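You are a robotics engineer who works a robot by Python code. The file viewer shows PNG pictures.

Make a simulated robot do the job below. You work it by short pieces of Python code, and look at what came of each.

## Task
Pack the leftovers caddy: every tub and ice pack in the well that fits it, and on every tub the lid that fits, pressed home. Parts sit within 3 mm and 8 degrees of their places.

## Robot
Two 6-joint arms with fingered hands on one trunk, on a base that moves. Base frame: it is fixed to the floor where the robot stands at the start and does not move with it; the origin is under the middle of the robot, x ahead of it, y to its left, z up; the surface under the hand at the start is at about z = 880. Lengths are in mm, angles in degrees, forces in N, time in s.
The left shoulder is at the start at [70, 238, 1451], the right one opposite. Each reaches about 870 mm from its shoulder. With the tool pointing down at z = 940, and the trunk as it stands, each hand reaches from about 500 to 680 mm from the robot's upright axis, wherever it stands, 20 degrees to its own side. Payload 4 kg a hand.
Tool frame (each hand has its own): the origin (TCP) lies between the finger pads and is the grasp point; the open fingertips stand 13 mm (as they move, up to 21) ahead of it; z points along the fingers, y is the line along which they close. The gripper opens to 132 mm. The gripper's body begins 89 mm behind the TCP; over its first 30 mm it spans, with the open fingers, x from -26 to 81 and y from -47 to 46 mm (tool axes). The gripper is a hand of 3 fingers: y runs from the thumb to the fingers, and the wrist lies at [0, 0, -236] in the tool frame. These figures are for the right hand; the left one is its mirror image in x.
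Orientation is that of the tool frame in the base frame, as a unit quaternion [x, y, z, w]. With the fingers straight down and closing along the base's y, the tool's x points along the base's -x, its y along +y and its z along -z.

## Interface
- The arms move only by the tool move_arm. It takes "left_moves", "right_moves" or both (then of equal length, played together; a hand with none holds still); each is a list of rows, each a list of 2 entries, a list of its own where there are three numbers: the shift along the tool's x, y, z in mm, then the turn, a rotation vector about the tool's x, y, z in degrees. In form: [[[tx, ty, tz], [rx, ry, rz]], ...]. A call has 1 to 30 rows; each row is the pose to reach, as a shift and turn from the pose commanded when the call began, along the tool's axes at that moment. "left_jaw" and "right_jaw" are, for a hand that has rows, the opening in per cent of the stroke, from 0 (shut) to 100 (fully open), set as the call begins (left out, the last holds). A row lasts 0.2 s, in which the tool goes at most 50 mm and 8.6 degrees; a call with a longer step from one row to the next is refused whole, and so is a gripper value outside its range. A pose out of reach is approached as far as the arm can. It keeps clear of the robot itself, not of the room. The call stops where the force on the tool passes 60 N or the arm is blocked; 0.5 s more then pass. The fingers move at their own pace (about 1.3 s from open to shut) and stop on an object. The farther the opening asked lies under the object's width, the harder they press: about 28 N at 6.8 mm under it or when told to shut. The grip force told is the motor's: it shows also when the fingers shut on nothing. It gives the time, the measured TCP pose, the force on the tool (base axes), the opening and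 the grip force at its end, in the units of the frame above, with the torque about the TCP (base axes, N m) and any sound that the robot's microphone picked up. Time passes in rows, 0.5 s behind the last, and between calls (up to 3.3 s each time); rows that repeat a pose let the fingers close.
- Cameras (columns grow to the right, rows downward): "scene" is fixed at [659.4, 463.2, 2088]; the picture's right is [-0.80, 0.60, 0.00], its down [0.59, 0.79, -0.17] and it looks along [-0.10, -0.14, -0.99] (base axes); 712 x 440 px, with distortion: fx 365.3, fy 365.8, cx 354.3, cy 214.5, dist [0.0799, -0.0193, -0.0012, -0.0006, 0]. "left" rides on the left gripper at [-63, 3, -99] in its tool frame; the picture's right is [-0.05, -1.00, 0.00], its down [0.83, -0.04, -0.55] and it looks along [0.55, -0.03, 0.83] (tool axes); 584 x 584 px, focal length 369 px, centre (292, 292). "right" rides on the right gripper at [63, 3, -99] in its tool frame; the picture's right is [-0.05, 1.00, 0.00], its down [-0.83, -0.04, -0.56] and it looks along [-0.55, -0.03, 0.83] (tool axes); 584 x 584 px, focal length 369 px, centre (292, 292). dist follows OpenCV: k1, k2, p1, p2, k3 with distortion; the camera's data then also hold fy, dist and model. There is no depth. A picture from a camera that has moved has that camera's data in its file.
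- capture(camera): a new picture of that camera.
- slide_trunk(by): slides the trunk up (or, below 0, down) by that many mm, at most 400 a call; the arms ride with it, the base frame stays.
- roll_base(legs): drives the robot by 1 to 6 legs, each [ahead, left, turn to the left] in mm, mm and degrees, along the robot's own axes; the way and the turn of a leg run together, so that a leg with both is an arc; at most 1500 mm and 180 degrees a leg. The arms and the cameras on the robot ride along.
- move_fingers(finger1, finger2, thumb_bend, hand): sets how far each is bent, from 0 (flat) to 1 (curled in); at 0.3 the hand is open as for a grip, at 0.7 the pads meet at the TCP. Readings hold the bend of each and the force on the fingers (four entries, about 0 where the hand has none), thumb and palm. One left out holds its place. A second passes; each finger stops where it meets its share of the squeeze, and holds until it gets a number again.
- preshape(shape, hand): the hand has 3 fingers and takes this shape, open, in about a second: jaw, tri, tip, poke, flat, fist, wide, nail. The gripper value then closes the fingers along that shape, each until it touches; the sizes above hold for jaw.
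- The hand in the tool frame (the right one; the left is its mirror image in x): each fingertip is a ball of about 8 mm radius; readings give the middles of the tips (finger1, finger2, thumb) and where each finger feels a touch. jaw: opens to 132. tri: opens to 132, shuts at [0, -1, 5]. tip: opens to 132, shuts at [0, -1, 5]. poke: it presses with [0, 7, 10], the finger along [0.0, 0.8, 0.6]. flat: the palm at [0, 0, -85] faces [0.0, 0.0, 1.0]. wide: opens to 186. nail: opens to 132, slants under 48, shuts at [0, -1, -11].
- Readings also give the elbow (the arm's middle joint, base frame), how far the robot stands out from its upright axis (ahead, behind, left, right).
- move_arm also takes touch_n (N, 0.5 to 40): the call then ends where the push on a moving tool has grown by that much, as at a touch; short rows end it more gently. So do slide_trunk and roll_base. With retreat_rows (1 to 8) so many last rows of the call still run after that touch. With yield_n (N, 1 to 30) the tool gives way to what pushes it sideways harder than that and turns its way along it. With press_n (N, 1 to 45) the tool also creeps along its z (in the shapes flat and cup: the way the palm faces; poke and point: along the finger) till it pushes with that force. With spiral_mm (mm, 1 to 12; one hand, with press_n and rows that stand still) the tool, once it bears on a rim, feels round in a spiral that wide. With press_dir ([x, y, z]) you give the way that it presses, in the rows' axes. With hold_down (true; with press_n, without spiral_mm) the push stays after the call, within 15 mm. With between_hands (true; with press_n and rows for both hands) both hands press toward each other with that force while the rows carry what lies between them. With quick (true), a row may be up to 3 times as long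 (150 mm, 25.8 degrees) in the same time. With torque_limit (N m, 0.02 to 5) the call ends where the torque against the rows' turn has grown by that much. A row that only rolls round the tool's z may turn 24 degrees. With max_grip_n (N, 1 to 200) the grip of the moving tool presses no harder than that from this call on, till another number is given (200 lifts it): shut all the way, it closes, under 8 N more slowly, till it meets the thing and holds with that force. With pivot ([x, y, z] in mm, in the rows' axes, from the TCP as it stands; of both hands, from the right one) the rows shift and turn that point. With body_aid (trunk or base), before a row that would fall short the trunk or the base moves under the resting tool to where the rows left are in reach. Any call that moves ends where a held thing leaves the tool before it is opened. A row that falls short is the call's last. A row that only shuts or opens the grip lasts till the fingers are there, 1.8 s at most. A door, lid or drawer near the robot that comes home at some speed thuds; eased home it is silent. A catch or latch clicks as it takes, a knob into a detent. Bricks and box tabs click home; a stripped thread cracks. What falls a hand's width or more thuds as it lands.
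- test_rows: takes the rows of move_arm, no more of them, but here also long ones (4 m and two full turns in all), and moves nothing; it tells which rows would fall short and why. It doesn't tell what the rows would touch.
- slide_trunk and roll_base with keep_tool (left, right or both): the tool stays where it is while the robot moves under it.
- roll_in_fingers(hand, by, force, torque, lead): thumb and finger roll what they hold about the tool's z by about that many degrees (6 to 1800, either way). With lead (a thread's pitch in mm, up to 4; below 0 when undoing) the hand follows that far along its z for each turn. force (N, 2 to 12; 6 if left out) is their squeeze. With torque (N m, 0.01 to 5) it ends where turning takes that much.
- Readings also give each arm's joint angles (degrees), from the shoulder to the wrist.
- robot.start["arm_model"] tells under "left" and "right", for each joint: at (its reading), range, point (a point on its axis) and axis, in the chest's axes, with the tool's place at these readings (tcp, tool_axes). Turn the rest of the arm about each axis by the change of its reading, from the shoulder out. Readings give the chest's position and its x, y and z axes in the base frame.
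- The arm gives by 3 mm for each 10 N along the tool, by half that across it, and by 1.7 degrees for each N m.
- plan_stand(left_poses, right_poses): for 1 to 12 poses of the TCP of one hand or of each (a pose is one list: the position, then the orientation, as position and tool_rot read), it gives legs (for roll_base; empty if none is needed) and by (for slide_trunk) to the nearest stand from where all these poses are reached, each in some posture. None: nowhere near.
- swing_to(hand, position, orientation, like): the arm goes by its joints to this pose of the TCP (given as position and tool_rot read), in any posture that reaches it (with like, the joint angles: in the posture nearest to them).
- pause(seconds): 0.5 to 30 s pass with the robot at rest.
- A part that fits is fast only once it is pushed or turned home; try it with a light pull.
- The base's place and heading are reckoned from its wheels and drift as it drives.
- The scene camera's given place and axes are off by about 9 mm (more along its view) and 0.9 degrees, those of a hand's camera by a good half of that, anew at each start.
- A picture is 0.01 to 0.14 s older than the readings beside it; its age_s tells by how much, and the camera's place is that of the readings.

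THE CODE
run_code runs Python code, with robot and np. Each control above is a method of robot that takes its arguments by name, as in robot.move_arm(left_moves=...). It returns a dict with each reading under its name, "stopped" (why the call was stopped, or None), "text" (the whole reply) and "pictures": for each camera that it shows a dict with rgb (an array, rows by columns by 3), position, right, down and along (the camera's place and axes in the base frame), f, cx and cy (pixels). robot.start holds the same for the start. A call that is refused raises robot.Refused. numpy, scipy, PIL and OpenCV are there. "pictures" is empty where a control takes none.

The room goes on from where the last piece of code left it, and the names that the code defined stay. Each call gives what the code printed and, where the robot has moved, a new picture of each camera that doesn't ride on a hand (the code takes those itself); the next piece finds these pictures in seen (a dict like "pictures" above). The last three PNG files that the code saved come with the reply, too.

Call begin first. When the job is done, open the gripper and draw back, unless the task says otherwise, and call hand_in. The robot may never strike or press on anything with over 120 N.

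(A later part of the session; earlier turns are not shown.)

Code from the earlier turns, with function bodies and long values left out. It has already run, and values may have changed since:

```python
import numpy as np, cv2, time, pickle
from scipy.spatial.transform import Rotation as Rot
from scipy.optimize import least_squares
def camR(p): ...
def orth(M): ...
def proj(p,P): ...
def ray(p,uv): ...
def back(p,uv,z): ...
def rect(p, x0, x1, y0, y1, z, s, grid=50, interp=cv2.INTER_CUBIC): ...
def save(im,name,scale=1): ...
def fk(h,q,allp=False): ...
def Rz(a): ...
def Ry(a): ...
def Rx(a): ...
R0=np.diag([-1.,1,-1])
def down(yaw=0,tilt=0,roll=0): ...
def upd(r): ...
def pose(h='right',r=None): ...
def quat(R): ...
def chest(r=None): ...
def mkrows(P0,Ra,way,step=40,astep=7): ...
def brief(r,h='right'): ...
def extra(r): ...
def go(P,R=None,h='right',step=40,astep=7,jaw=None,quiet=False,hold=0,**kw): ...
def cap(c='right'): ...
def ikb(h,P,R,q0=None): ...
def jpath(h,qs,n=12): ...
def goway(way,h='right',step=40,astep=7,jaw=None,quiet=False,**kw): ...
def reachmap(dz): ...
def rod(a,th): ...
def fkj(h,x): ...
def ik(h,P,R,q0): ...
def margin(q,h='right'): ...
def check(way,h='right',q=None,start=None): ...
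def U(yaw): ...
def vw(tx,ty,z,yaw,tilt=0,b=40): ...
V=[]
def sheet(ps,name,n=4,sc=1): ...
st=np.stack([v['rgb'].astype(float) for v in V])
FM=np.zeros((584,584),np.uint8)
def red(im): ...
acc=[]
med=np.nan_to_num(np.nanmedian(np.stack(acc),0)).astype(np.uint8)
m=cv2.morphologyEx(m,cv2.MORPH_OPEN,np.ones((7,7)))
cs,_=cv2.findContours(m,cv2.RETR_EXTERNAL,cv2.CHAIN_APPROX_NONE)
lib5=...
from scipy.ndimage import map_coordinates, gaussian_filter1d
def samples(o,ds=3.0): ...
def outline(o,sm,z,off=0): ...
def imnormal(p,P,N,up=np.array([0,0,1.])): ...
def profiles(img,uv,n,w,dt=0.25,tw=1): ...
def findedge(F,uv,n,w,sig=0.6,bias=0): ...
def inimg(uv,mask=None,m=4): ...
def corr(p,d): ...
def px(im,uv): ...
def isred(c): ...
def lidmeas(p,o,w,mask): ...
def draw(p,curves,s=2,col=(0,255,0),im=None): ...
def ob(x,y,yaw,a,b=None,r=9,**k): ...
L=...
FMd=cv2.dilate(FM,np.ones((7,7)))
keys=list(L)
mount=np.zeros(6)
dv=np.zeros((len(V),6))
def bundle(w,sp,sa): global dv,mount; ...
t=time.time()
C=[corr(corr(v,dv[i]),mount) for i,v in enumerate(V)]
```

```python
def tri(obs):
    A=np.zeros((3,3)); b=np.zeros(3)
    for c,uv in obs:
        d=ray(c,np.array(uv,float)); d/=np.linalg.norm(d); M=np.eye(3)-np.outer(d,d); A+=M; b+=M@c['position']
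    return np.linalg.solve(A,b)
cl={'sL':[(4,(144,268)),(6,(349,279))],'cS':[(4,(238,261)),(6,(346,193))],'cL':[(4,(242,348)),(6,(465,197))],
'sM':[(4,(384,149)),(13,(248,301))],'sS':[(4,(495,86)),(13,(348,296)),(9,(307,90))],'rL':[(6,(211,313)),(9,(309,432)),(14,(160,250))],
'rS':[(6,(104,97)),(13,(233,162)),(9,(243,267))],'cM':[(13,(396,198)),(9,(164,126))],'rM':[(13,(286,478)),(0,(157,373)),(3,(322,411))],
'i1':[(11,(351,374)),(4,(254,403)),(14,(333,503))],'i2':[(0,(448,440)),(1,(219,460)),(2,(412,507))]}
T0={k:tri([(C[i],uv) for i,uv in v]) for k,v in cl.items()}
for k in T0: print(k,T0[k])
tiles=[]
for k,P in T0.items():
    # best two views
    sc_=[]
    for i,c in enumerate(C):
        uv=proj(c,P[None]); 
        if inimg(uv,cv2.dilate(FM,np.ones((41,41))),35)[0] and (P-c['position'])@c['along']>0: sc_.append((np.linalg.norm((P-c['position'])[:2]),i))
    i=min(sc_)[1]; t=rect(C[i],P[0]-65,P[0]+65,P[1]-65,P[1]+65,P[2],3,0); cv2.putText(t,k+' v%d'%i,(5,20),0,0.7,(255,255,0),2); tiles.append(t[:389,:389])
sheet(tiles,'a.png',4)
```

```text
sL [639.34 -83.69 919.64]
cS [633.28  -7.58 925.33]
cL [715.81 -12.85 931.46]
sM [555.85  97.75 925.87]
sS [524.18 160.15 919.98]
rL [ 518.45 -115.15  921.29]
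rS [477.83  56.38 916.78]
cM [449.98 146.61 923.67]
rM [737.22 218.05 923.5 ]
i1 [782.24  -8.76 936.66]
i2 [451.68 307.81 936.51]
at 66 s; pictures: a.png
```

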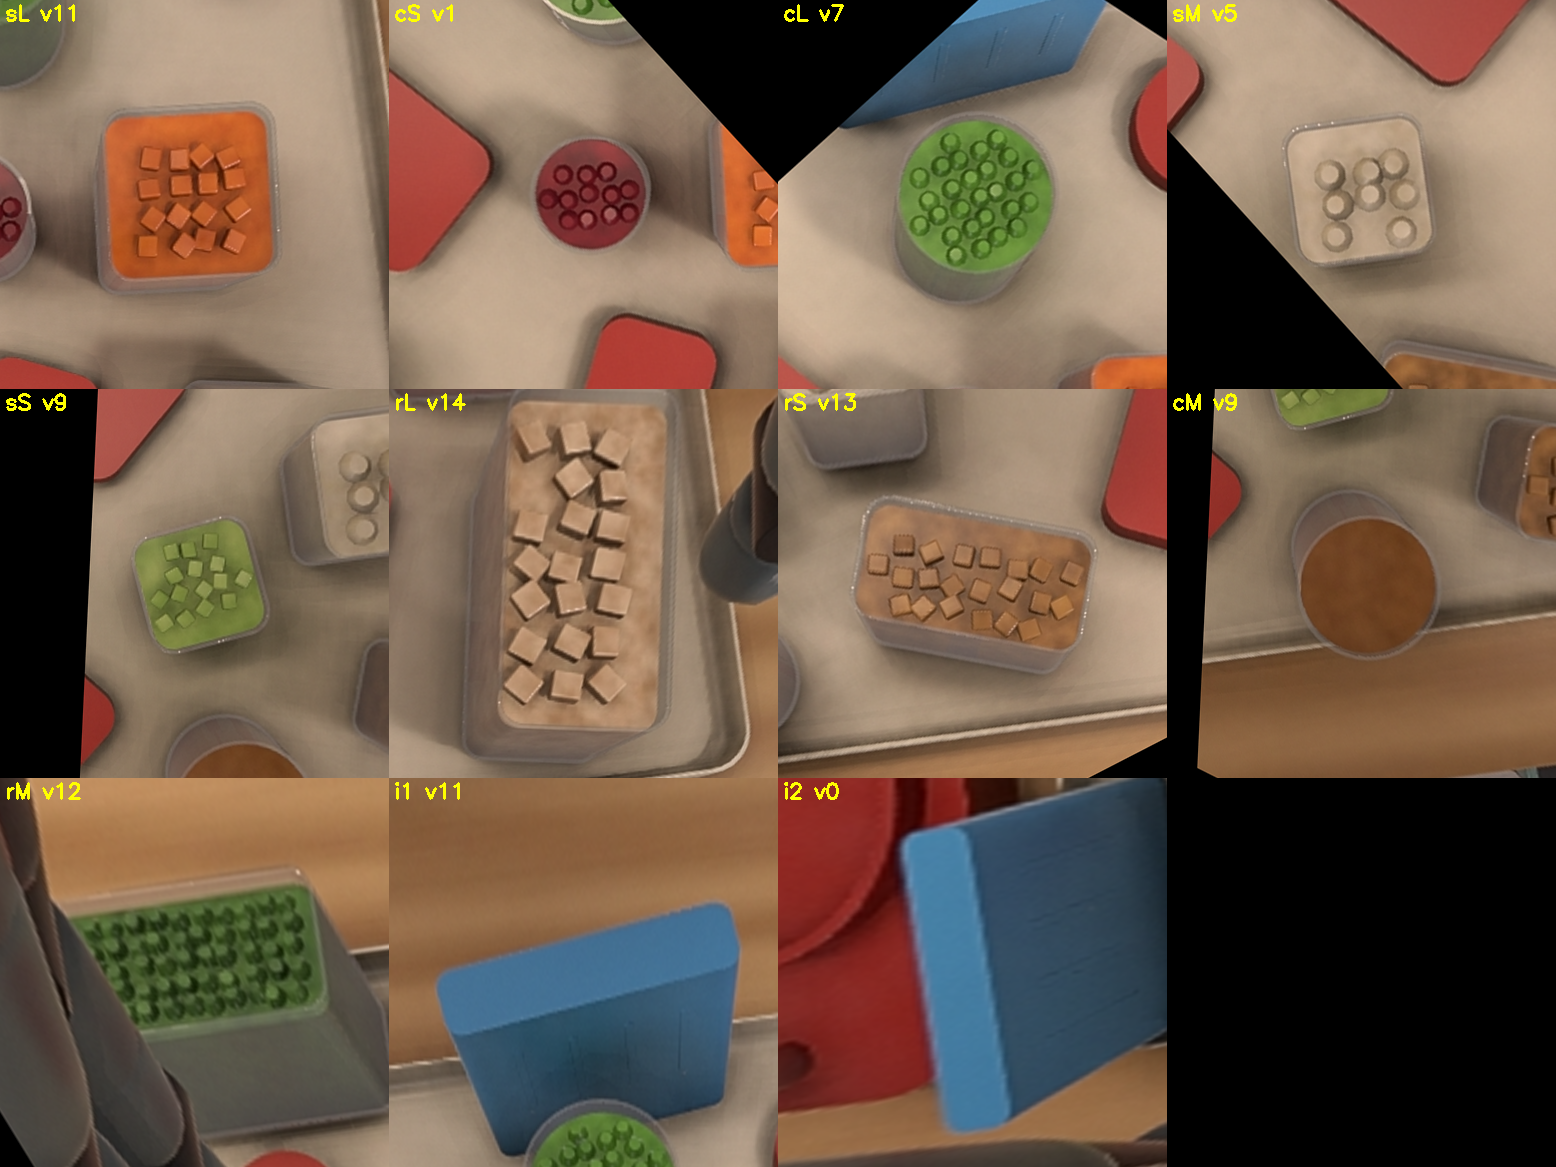

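```python
lib6 = r'''
def feat(p,o):
    im=p['rgb'].astype(np.float32); k=o.get('col','warm')
    if k=='warm': F=im[...,2]-im[...,0]
    elif k=='green': F=im[...,2]-im[...,1]
    elif k=='dred': F=im[...,1]-im[...,0]
    elif k=='white': F=im[...,2]-1.5*im[...,0]
    elif k=='blue': F=im[...,0]-im[...,2]
    return np.ascontiguousarray(F)
def topmeas(p,o,w,mask,gmin=3,fcmax=0.25):
    sm=samples(o,2.0); Pt,N=outline(o,sm,o['zt']); v=p['position']-Pt; fc=(v*N).sum(1)/v[:,2]
    if ((Pt-p['position'])@p['along']).min()<20: return []
    uv,n=imnormal(p,Pt,N); ok=inimg(uv,mask)
    if o.get('col')!='blue': ok&=fc<fcmax
    if not ok.any(): return []
    d,g=findedge(feat(p,o),uv,n,w); ok&=g>gmin
    return [('t',sm[ok],(uv+n*d[:,None])[ok],n[ok])] if ok.any() else []
def fitobj(o,cams,free,ws=(6,4,2,2),meas=topmeas,mask=None,verbose=True,prior=None,**kw):
    for w in ws:
        M=[(c,m) for c in cams for m in meas(c,o,w,mask,**kw)]
        if not M: print('no edges'); return None
        def f(x):
            o.update(dict(zip(free,x)))
            return np.concatenate([((proj(c,outline(o,sm,o['z'+kind])[0])-e)*n).sum(1) for c,(kind,sm,e,n) in M])
        x0=np.array([o[k] for k in free],float)
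        s=least_squares(f,x0,loss='cauchy',f_scale=max(0.3,w/5),x_scale=1.0,diff_step=None); r=f(s.x)
    if verbose: print({k:round(float(o[k]),2) for k in free},'n',len(r),'med %.2f'%np.median(np.abs(r)),'in %.2f'%np.mean(np.abs(r)<0.7))
    return r
'''
open('lib6.py','w').write(lib6); exec(lib6)
ini={'sL':(2.5,52,52,'warm'),'cS':(0,37,None,'dred'),'cL':(0,51,None,'green'),'sM':(7,45,45,'white'),'sS':(15,38,38,'green'),'rL':(-2,106,52,'warm'),'rS':(80,74,38,'warm'),'cM':(0,45,None,'warm'),'rM':(98,90,45,'green'),'i1':(104,100,20,'blue'),'i2':(8,100,20,'blue')}
T={}
for k,(yaw,a,b,col) in ini.items():
    T[k]=o=ob(T0[k][0],T0[k][1],yaw,a,b,7 if col!='blue' else 5,zt=T0[k][2],zb=883.8,col=col)
    print(k,end=' '); fitobj(o,C,['x','y','zt','a']+([] if o['round'] else ['b','yaw','r']),mask=FMd)
ims=[draw(C[i],[outline(o,samples(o,1),o['zt'])[0] for o in T.values()],2,(255,255,0)) for i in (11,13,0)]
for i,im in enumerate(ims): save(im,'abc'[i]+'.png')
```

```text
sL {'x': 637.0, 'y': -79.5, 'zt': 928.98, 'a': 51.28, 'b': 51.13, 'yaw': 3.11, 'r': 7.04} n 795 med 0.12 in 0.96
cS {'x': 633.39, 'y': -9.22, 'zt': 921.41, 'a': 36.87} n 699 med 0.14 in 0.95
cL {'x': 716.04, 'y': -13.84, 'zt': 929.52, 'a': 50.78} n 579 med 0.13 in 0.97
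sM {'x': 557.47, 'y': 98.74, 'zt': 924.42, 'a': 44.48, 'b': 44.49, 'yaw': 7.79, 'r': 6.98} n 797 med 0.10 in 0.94
sS {'x': 524.14, 'y': 159.04, 'zt': 921.67, 'a': 37.15, 'b': 37.19, 'yaw': 14.83, 'r': 6.84} n 440 med 0.14 in 0.99
rL {'x': 520.84, 'y': -111.41, 'zt': 928.15, 'a': 105.4, 'b': 51.38, 'yaw': -1.98, 'r': 7.15} n 752 med 0.14 in 0.95
rS {'x': 478.71, 'y': 56.4, 'zt': 921.33, 'a': 72.94, 'b': 36.95, 'yaw': 79.58, 'r': 6.72} n 871 med 0.18 in 0.96
cM {'x': 450.84, 'y': 145.44, 'zt': 927.49, 'a': 43.84} n 255 med 0.18 in 0.98
rM {'x': 737.63, 'y': 219.32, 'zt': 925.72, 'a': 87.37, 'b': 42.8, 'yaw': 98.28, 'r': 6.53} n 259 med 0.10 in 0.99
i1 {'x': 780.91, 'y': -10.38, 'zt': 939.38, 'a': 100.26, 'b': 22.07, 'yaw': 104.54, 'r': 6.37} n 682 med 0.07 in 0.98
i2 {'x': 451.34, 'y': 309.55, 'zt': 939.29, 'a': 100.58, 'b': 22.6, 'yaw': 8.95, 'r': 6.7} n 323 med 0.06 in 0.98
at 66 s; pictures: a.png, b.png, c.png
```

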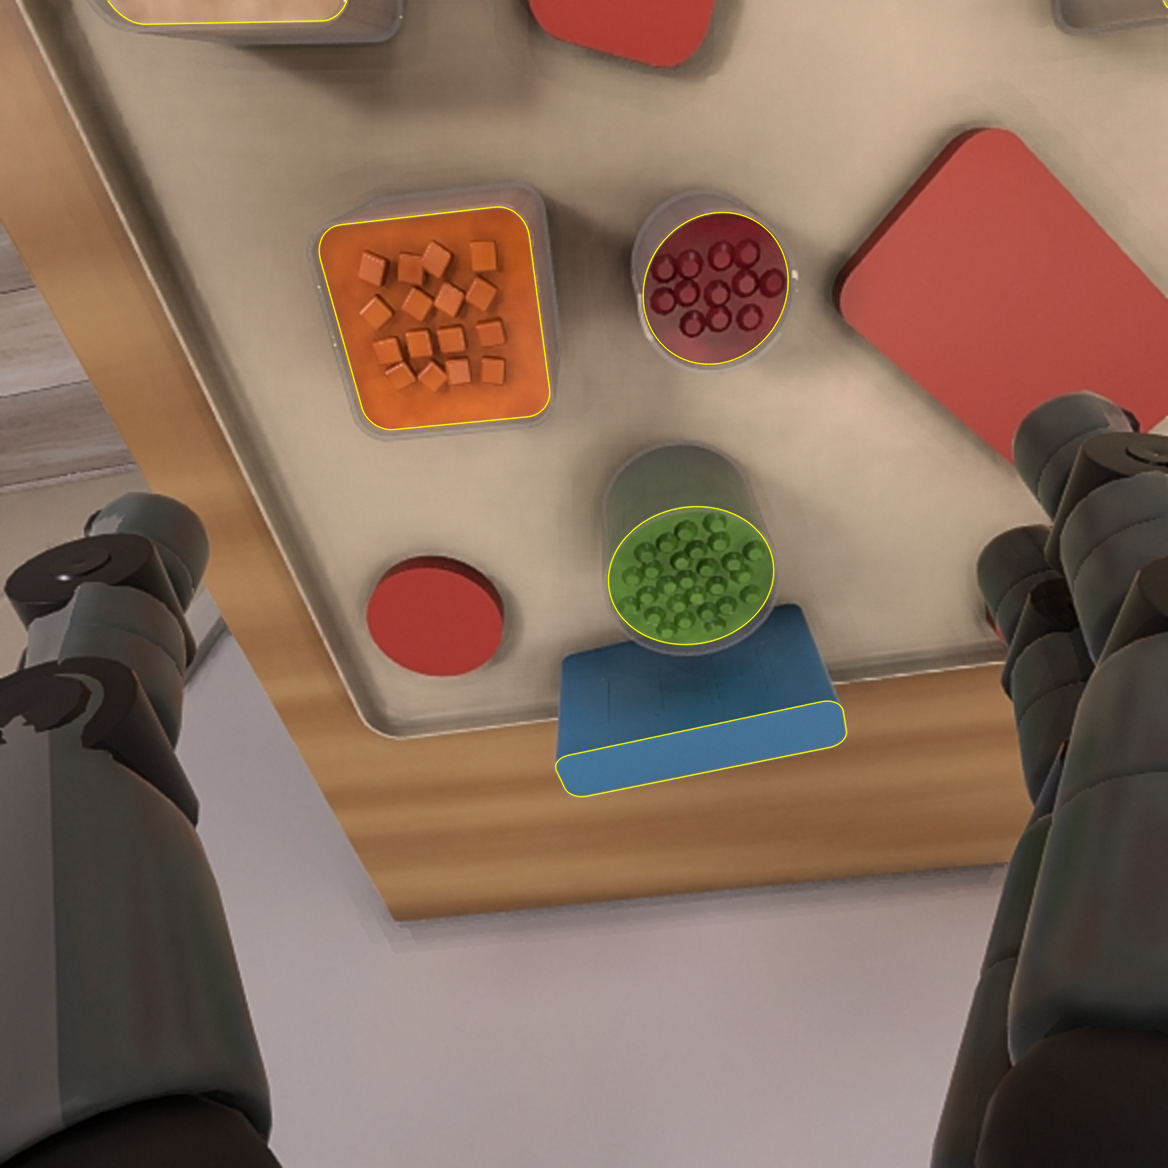

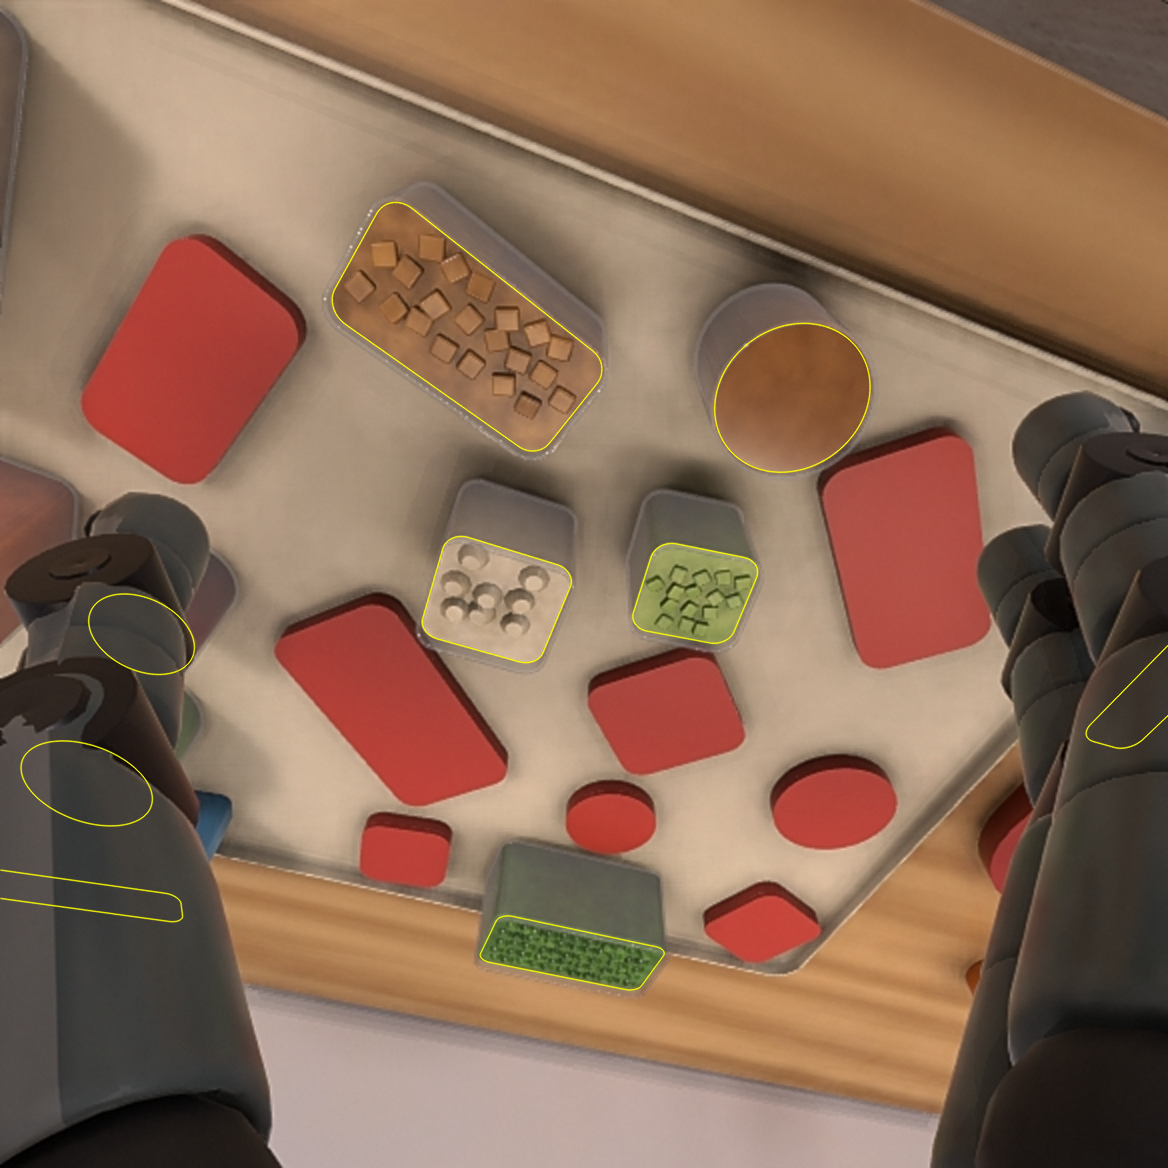

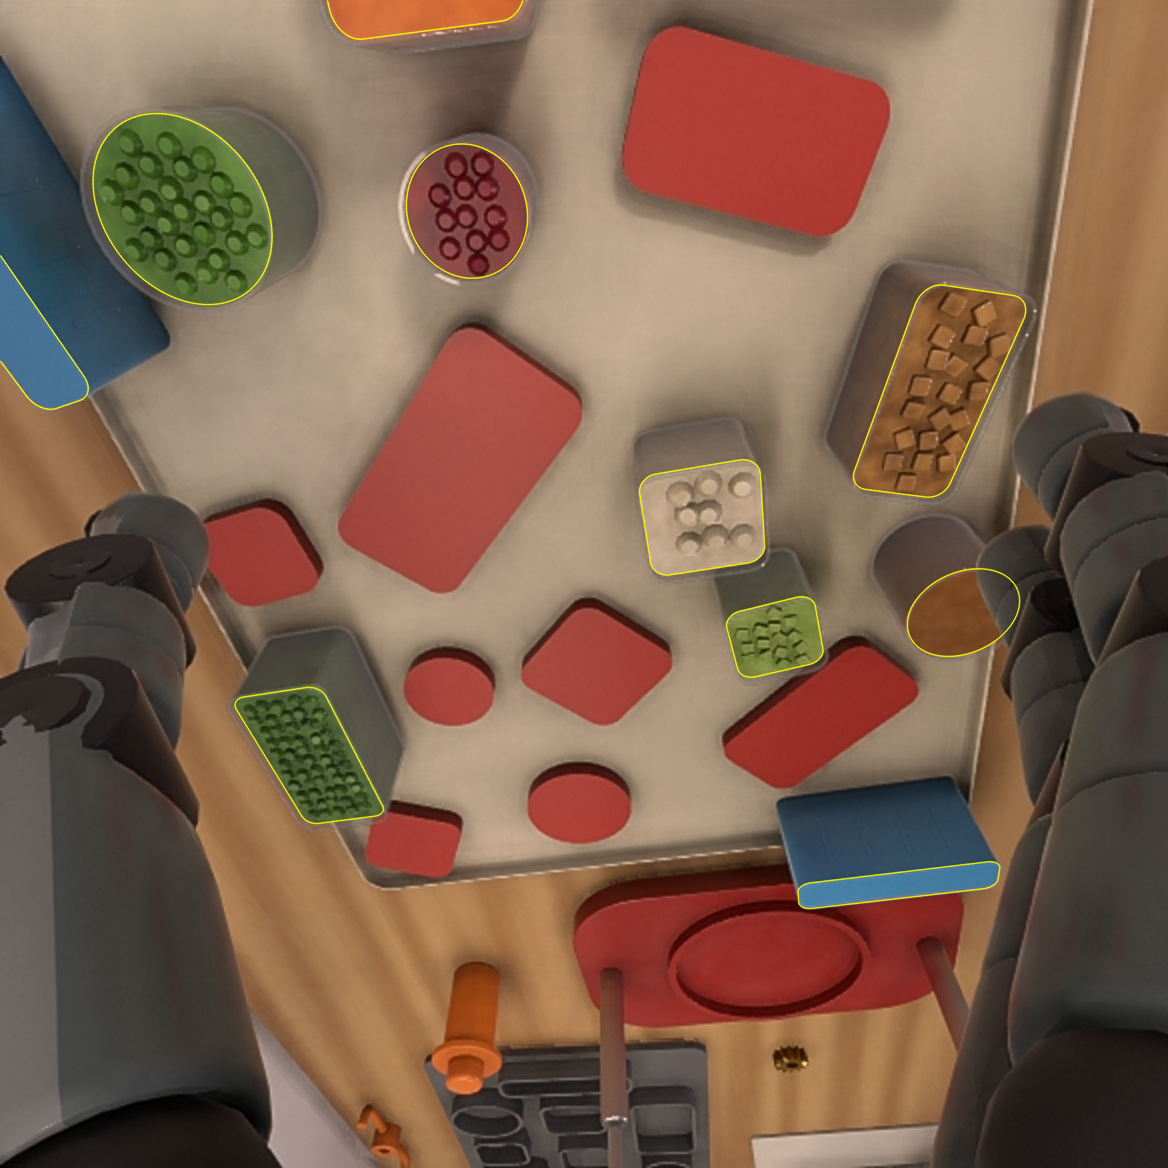

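```python
way=[([600,20,1100],down(0)),([620,60,1170],down(80,0)),([640,130,1190],down(85,0))]
print(check(way))
way=[([600,20,1100],down(0)),([620,60,1150],Rz(80)@down(0,-25)),([600,160,1170],Rz(80)@down(0,-25)),([700,100,1170],Rz(100)@down(0,-25))]
print(check(way))
for i in (0,2):
    for uv in ({0:(305,486),2:(277,540)}[i],): print(back(C[i],np.array(uv),900))
```

```text
[(19, [5, 59, 90, 59, -96, 1]), (7, [23, 54, 82, 52, -108, -85]), (4, [46, 42, 59, 30, -111, -106])]
[(19, [5, 59, 90, 59, -96, 1]), (-99, [-14, 80, 103, 69, -56, -63]), (31, [20, 50, 87, 46, -84, -82]), (46, [8, 71, 73, 80, -69, -116])]
[602.22 457.63 900.  ]
[602.42 466.87 900.  ]
at 66 s; pictures: none, as the robot has not moved
```

```python
CMD={}
def go(P,R=None,h='right',step=40,astep=7,jaw=None,quiet=False,hold=0,**kw):
    return goway([(P,R)],h,step,astep,jaw,quiet,hold,**kw)
def cmd(h='right'): return CMD.get(h) or pose(h)
def goway(way,h='right',step=40,astep=7,jaw=None,quiet=False,hold=0,**kw):
    way=list(way)
    while True:
        P0,Ra=cmd(h); way=[(np.array(P,float),Ra if R is None else R) for P,R in way]; k=len(way)
        while k>1 and len(mkrows(P0,Ra,way[:k],step,astep))>30: k-=1
        rows=mkrows(P0,Ra,way[:k],step,astep); full=len(rows)<=30
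        if full and k==len(way): rows=rows+[rows[-1]]*hold
        rows=rows[:30]; a={h+'_moves':rows}; a.update(kw)
        if jaw is not None: a[h+'_jaw']=jaw
        r=upd(robot.move_arm(**a))
        CMD[h]=(P0+Ra@np.array(rows[-1][0]),Ra@Rot.from_rotvec(np.radians(rows[-1][1])).as_matrix())
        bad=r['stopped'] or 'out of reach' in r['text']
        if bad or 'press_n' in kw: CMD.pop(h); break
        if full: way=way[k:]
        if not way: break
    if not quiet or bad: brief(r,h); extra(r)
    r['bad']=bool(bad)
    return r
def extra(r):
    for l in r['text'].split('\n'):
        k=l.split(':')[0]
        if not (k.startswith('left_') or k.startswith('right_') or 'joints allow a turn' in k or k in('time_s','trunk travel left (down, up)','robot x, y, heading','stands out','chest position','chest axes')): print('   >',l)
way=[([600,30,1100],down(0)),([600,100,1150],Rz(60)@down(0,-10)),([580,170,1170],Rz(80)@down(0,-25)),([700,110,1170],Rz(100)@down(0,-25)),([560,200,1190],Rz(95)@down(0,-40))]
print(check(way)); H=[]
goway(way[:3],hold=2); H.append(corr(cap(),mount))
goway(way[3:4],hold=2); H.append(corr(cap(),mount))
goway(way[4:5],hold=2); H.append(corr(cap(),mount))
for i,c in enumerate(H): save(np.ascontiguousarray(c['rgb']),'abc'[i]+'.png',2)
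```

```text
[(17, [9, 56, 88, 56, -98, 0]), (14, [21, 49, 87, 44, -100, -63]), (29, [22, 46, 88, 42, -86, -81]), (38, [13, 67, 71, 75, -73, -118]), (48, [15, 52, 91, 54, -66, -93])]
right P [ 579.9  171.3 1170.1] ypr [ 80.04 -25.    -0.03] F [-0.7, -0.1, -0.5] T [0.02, 0.01, 0.02] w 131.8 g 0.1 stop None
right P [ 701.6  114.6 1170.6] ypr [ 99.94 -24.77   0.14] F [-0.4, 0.4, 0.8] T [0.01, 0.01, 0.0] w 131.9 g 0.0 stop None
right P [ 559.4  201.9 1192.2] ypr [ 94.68 -40.08   0.19] F [-0.2, 0.7, -0.2] T [-0.01, -0.02, -0.01] w 131.9 g 0.0 stop None
at 75 s; pictures: scene, a.png, b.png, c.png
```

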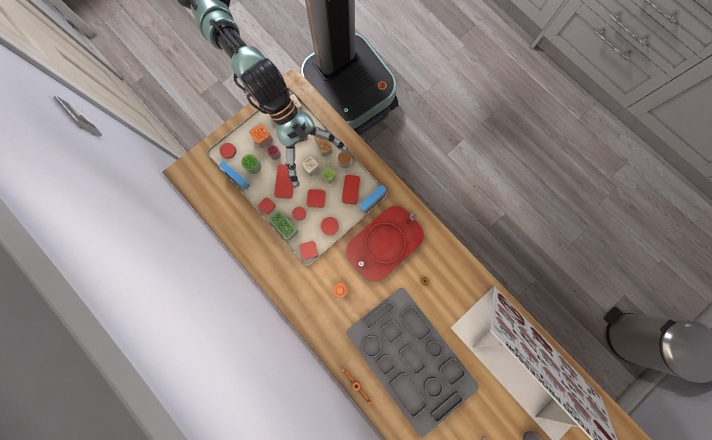

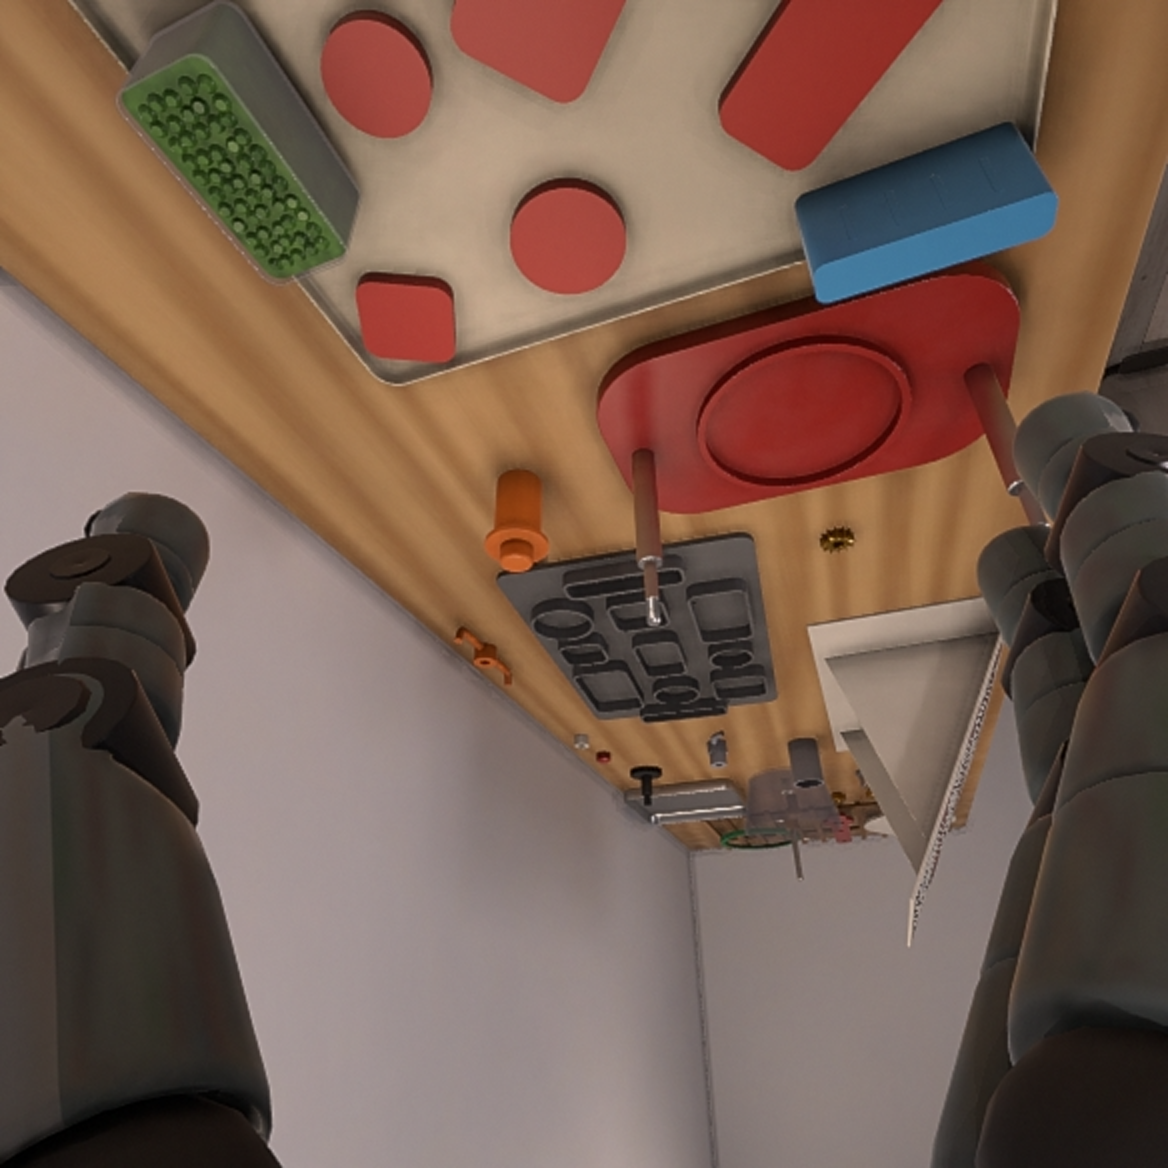

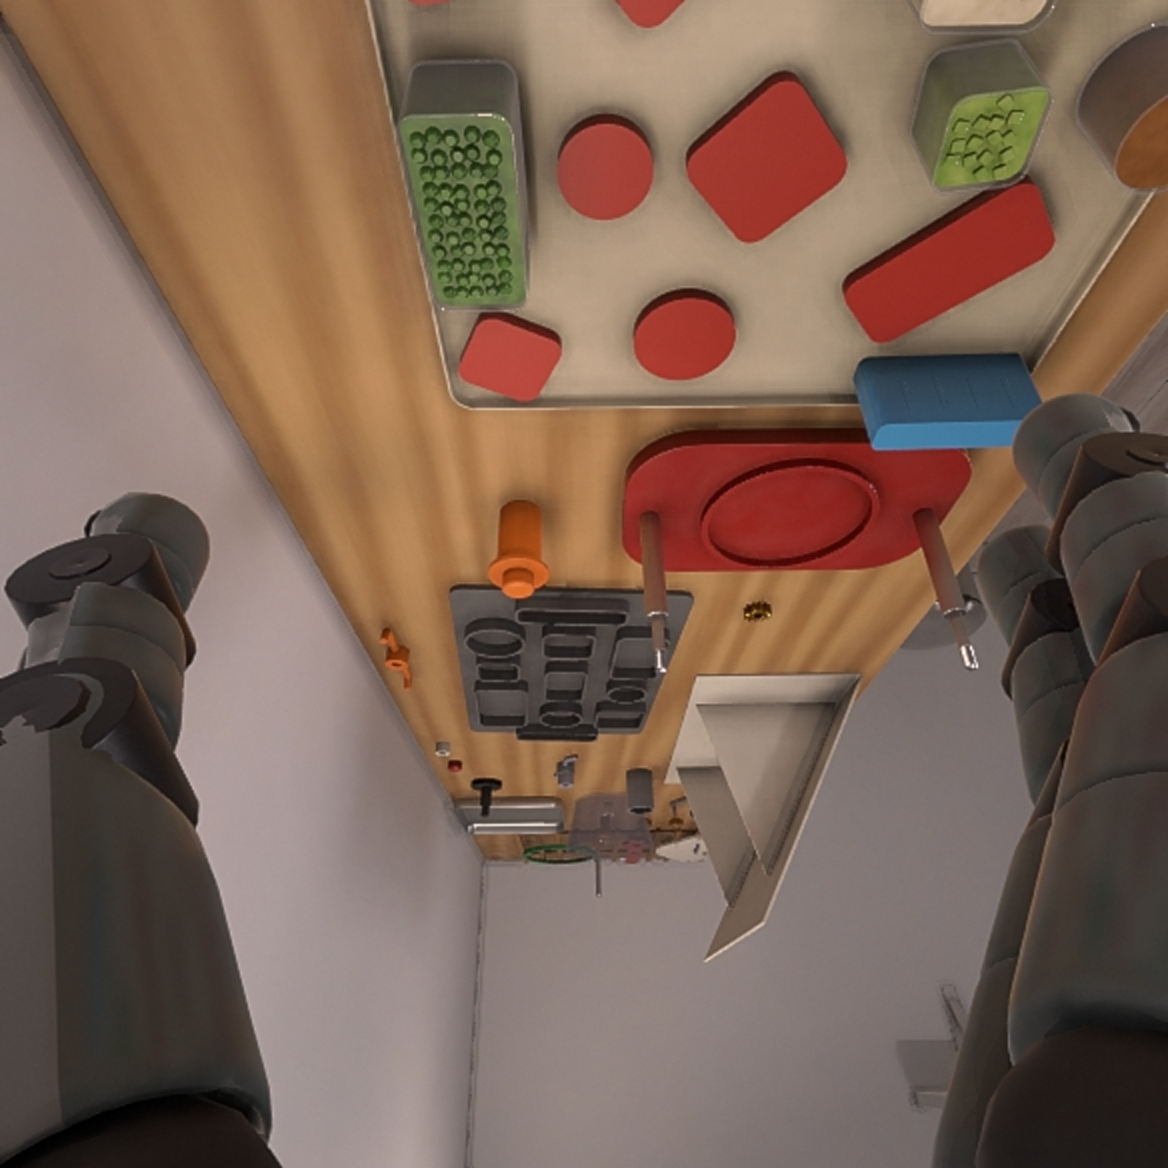

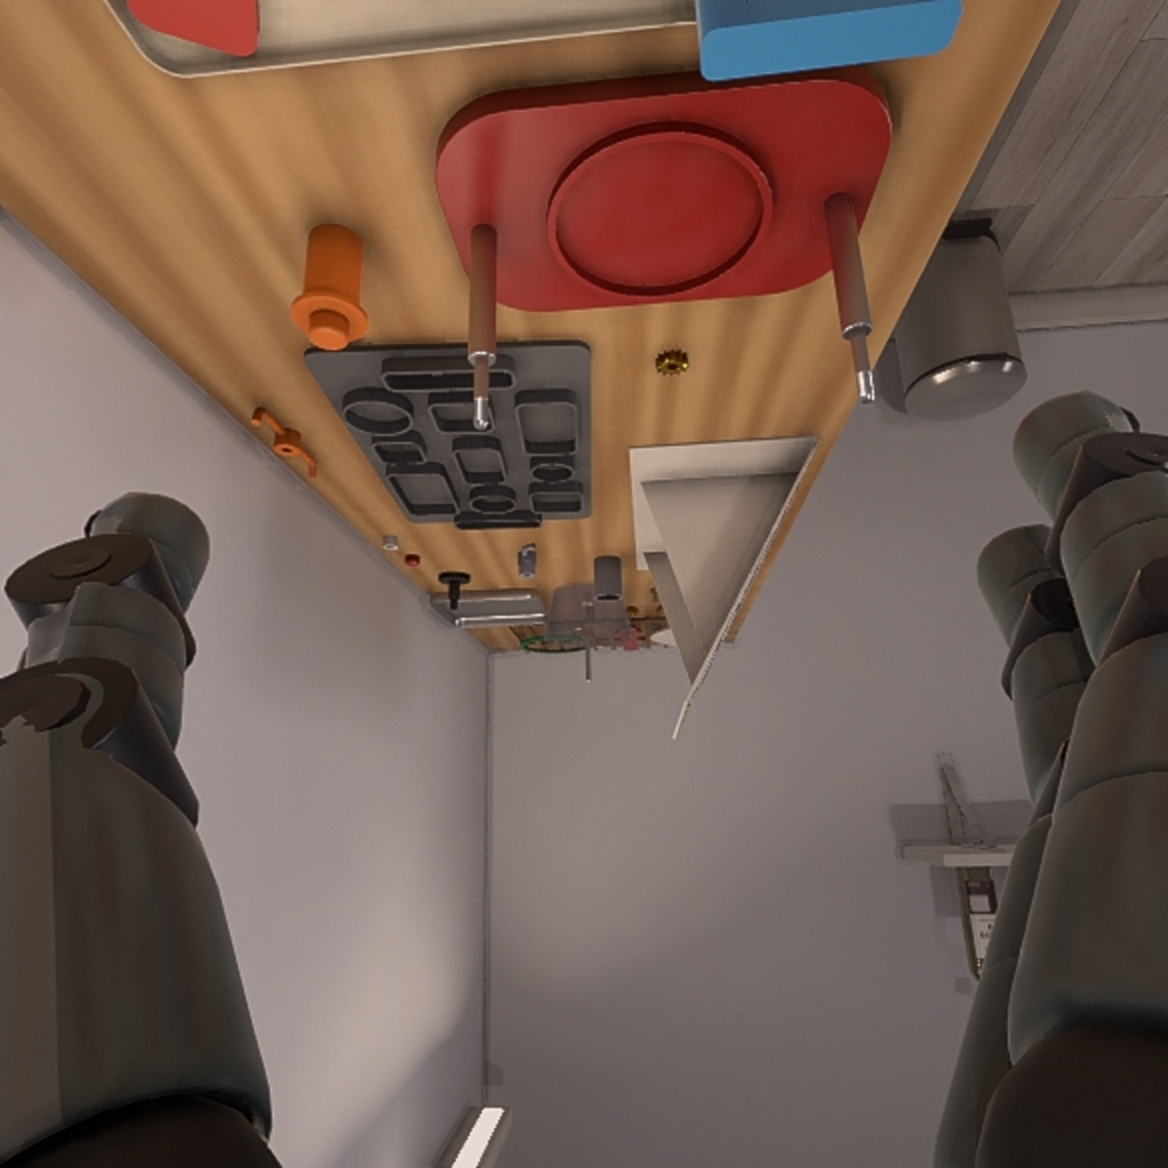

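```python
def t2(*a): return tri([(H[i],np.array(uv)/2) for i,uv in a])
print('post1',t2((0,(654,621)),(1,(661,668)),(2,(481,425))))
print('post2',t2((1,(971,665)),(2,(868,399))))
print('peg',t2((0,(516,557)),(1,(518,586)),(2,(329,335))))
print('board top near',t2((0,(910,946)),(1,(765,923)),(2,(674,739))), t2((0,(910,946)),(1,(765,923))), t2((1,(765,923)),(2,(674,739))))
print('board top far',t2((0,(911,900)),(1,(705,962)),(2,(690,700))))
print('board base',t2((0,(808,626)),(1,(694,676)),(2,(630,447))),t2((1,(861,675)),(2,(819,436))))
print('caddy',t2((0,(498,577)),(1,(451,591)),(2,(305,352))),t2((0,(753,537)),(1,(692,595)),(2,(590,345))))
print('wall', back(H[0],np.array([[0,268],[620,790]])/2,880), 'edge',back(H[2],np.array([[1058,0],[860,400]])/2,880))
c=H[2]; 
print('bin',back(c,np.array([970,225])/2,0))
for k in ['rM']: fitobj(T[k],C+H[:2],['x','y','zt','a','b','yaw','r'],mask=FMd)
L['sM'].update(a=52.2,b=52.2,y=328); fitobj(L['sM'],C+H[:2],['x','y','yaw','a','b'],meas=lidmeas,mask=FMd)
```

```text
post1 [ 601.29  460.86 1027.52]
post2 [ 390.71  436.67 1025.35]
peg [698.42 490.   950.03]
board top near [ 466.67  679.84 1175.85] [ 465.34  686.22 1170.76] [ 470.25  672.   1171.41]
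board top far [ 389.9  1084.83 1120.21]
board base [477.43 789.94 875.99] [289.67 751.44 883.35]
caddy [755.33 609.88 884.79] [529.25 603.21 880.51]
wall [[ 920.44  253.58  880.  ]
 [ 773.11 1322.89  880.  ]] edge [[325.89 331.81 880.  ]
 [273.75 685.76 880.  ]]
bin [-398.78 1421.08    0.  ]
{'x': 736.21, 'y': 218.29, 'zt': 926.29, 'a': 87.86, 'b': 44.66, 'yaw': 98.21, 'r': 8.43} n 431 med 0.22 in 0.85
{'x': 715.86, 'y': 327.58, 'yaw': 71.52, 'a': 52.04, 'b': 52.01} n 340 med 0.12 in 0.84
at 75 s; pictures: none, as the robot has not moved
```

```python
print('board top',t2((0,(911,900)),(1,(765,923)),(2,(690,700))),t2((0,(910,946)),(1,(705,962)),(2,(674,739))))
Rl=Rot.from_euler('ZYX',[-34.22,-51.39,20.01],degrees=True).as_matrix()@R0
cl_=dict(position=np.array([166.9,347.7,834.1])+Rl@[-63,3,-99],right=Rl@[-0.05,-0.9988,0],down=Rl@[0.83,-0.042,-0.556],along=Rl@[0.555,-0.028,0.831],f=369.2,cx=292,cy=292)
print('leg foot',back(cl_,np.array([[503,215],[515,227]]),0))
for z in (120,160,200): print('shelf',z,back(cl_,np.array([[528,186],[106,373]]),z).ravel(),'base',back(cl_,np.array([[424,385],[468,505],[490,320]]),z).ravel())
print('wheel',back(cl_,np.array([[405,365],[428,432],[465,520]]),80))
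goway([([580,170,1170],Rz(80)@down(0,-25)),([620,60,1110],down(45))],quiet=True)
TIP={}
for j in (80,65,55,50,45,40,35,30,20,0):
    r=go(*cmd(),jaw=j,quiet=True,hold=2); TIP[j]=np.array(r['right_fingertips']); print(j,r['right_grip_width'],r['right_fingertips'],r['right_bend'])
    if j==45: save(cap()['rgb'],'a.png'); save(robot.capture(camera='scene')['pictures']['scene']['rgb'][20:220,200:400],'b.png',4)
save(cap()['rgb'],'c.png')
```

```text
board top [ 438.42  765.11 1145.03] [ 381.1  1189.63 1145.15]
leg foot [[ 508.38 -196.29    0.  ]
 [ 465.16 -206.69    0.  ]]
shelf 120 [ 508.21 -212.83  120.    406.73  888.84  120.  ] base [156.29 191.91 120.   -67.41 203.11 120.   240.29  10.44 120.  ]
shelf 160 [ 489.38 -185.87  160.    392.84  862.2   160.  ] base [154.58 199.18 160.   -58.23 209.84 160.   234.5   26.54 160.  ]
shelf 200 [ 470.54 -158.91  200.    378.94  835.55  200.  ] base [152.87 206.45 200.   -49.05 216.56 200.   228.7   42.63 200.  ]
wheel [[210.42 206.16  80.  ]
 [ 67.16 214.83  80.  ]
 [-98.56 212.65  80.  ]]
80 103.3 [[12.1, 60.4, 5.0], [-12.6, 59.6, 4.9], [0.4, -62.9, 4.9]] [0.38, 0.38, 0.39]
65 85.1 [[12.5, 50.8, 5.1], [-11.5, 51.1, 5.5], [0.5, -52.1, 3.7]] [0.44, 0.44, 0.45]
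55 71.1 [[11.8, 42.9, 4.5], [-11.9, 43.2, 5.2], [1.2, -45.1, 3.9]] [0.48, 0.48, 0.48]
50 65.5 [[12.5, 40.9, 4.3], [-11.9, 41.3, 5.4], [0.1, -41.4, 4.0]] [0.5, 0.5, 0.5]
45 58.3 [[11.9, 36.8, 6.0], [-12.3, 37.3, 6.5], [-0.1, -39.1, 4.1]] [0.52, 0.52, 0.52]
40 51.8 [[11.4, 33.1, 4.6], [-12.0, 33.1, 5.4], [0.0, -34.6, 4.2]] [0.55, 0.55, 0.54]
35 45.1 [[12.2, 31.2, 4.7], [-11.7, 31.1, 4.8], [0.4, -31.4, 3.5]] [0.56, 0.56, 0.56]
30 39.0 [[11.4, 28.0, 5.1], [-12.7, 28.8, 5.3], [0.3, -28.9, 4.2]] [0.58, 0.58, 0.58]
20 25.2 [[12.2, 21.2, 4.0], [-11.4, 20.6, 5.4], [0.3, -20.8, 3.4]] [0.63, 0.63, 0.63]
0 0.2 [[11.6, 1.4, 3.8], [-12.0, 2.6, 3.9], [-0.7, 0.1, 0.3]] [0.73, 0.73, 0.71]
at 90 s; pictures: scene, a.png, b.png, c.png
```

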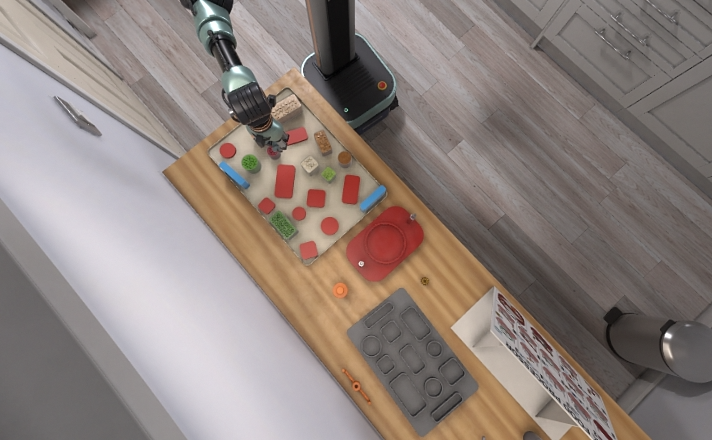

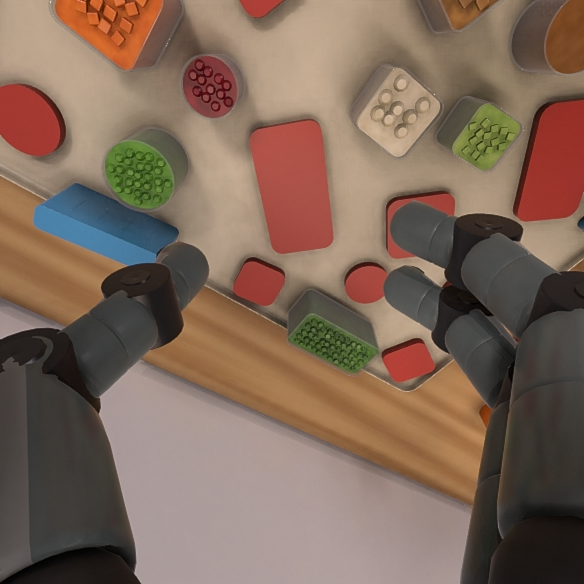

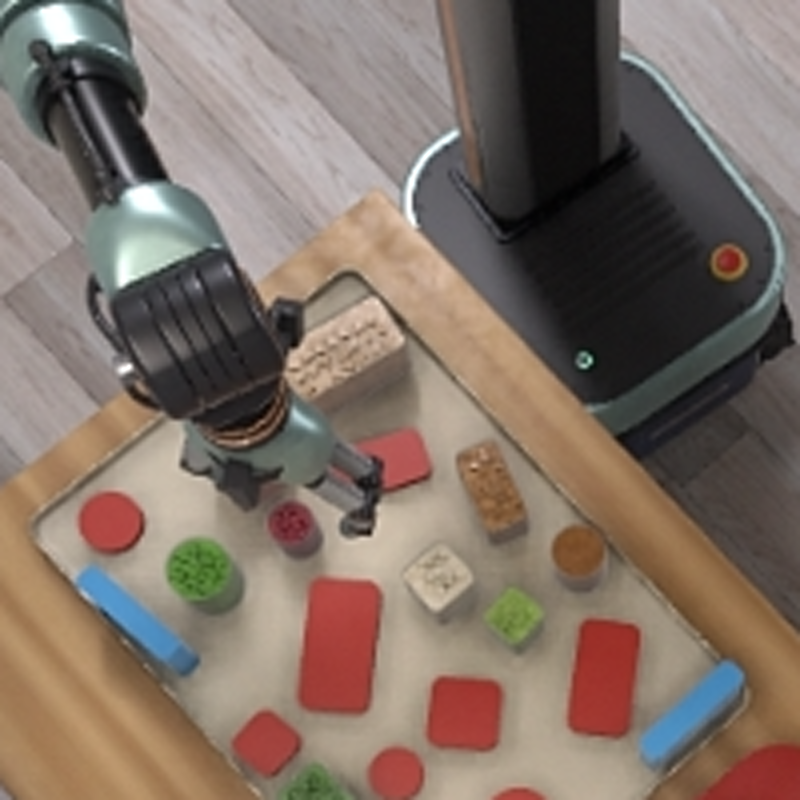

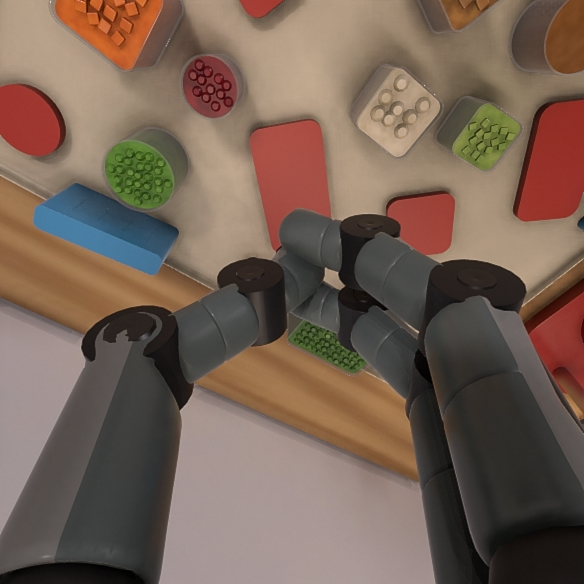

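```python
# nominal mount from the average of the readings
Mp=np.mean([v['tool'][1].T@(v['position']-v['tool'][0]) for v in V],0)
MR=Rot.from_matrix([v['tool'][1].T@orth(camR(v)) for v in V]).mean().as_matrix()
print(Mp,MR)
def toolcam(p=None):
    c=dict(position=Mp,right=MR[:,0],down=MR[:,1],along=MR[:,2],f=369.2,cx=292.,cy=292.)
    if p is not None: c['rgb']=p['rgb']
    return corr(c,mount)
def toolof(p):  # tool pose from the given (uncorrected) camera pose
    R=orth(camR(p))@MR.T; return p['position']-R@Mp,R
tc=toolcam(); print(tc)
def backx(uv,x): d=ray(tc,np.array(uv,float)); return tc['position']+d*((x-tc['position'][0])/d[...,0])[...,None]
r=go(*cmd(),jaw=45,quiet=True,hold=2); p=cap(); 
def sideview(p,x,s=8):
    ys=np.arange(-90,90,1/s); zs=np.arange(-70,25,1/s); Z,Y=np.meshgrid(zs,ys,indexing='ij'); uv=proj(tc,np.stack([np.full_like(Y,x),Y,Z],-1)).astype(np.float32)
    im=cv2.remap(p['rgb'],uv[...,0],uv[...,1],cv2.INTER_CUBIC); im=np.clip(im*1.6,0,255).astype(np.uint8)
    for y in range(-80,90,10):
        for z in range(-60,25,10): cv2.drawMarker(im,(int((y+90)*s),int((z+70)*s)),(255,255,0) if y and z else (255,0,0),cv2.MARKER_CROSS,6,1)
    return im
save(np.hstack([sideview(p,0)[:,:720],sideview(p,12)[:,720:]]),'a.png')
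im=cv2.resize(p['rgb'],None,fx=2,fy=2,interpolation=cv2.INTER_CUBIC)
for t in r['right_fingertips']:
    t=np.array(t); v=t-tc['position']; v/=np.linalg.norm(v); e1=np.cross(v,[0,1,0]); e1/=np.linalg.norm(e1); e2=np.cross(v,e1); a=np.linspace(0,2*np.pi,40)
    im=draw(tc,[t+8*(np.outer(np.cos(a),e1)+np.outer(np.sin(a),e2))],2,im=im)
save(im[300:800],'b.png'); print(r['right_fingertips'])
print(backx([490,226],22),backx([140,280],10),backx([25,350],12))
```

```text
[ 62.93   2.68 -99.3 ] [[-0.05 -0.83 -0.55]
 [ 1.   -0.04 -0.03]
 [-0.   -0.56  0.83]]
{'position': array([  60.64,    1.95, -101.87]), 'right': array([-0.04,  1.  ,  0.01]), 'down': array([-0.83, -0.03, -0.55]), 'along': array([-0.55, -0.03,  0.83]), 'f': 369.2, 'cx': 292.0, 'cy': 292.0}
[[11.6, 37.0, 5.7], [-12.0, 36.6, 5.0], [0.0, -38.5, 4.6]]
[ 22.    47.71 -17.5 ] [ 10.   -42.25 -17.57] [ 12.   -54.81 -46.83]
at 92 s; pictures: scene, a.png, b.png
```

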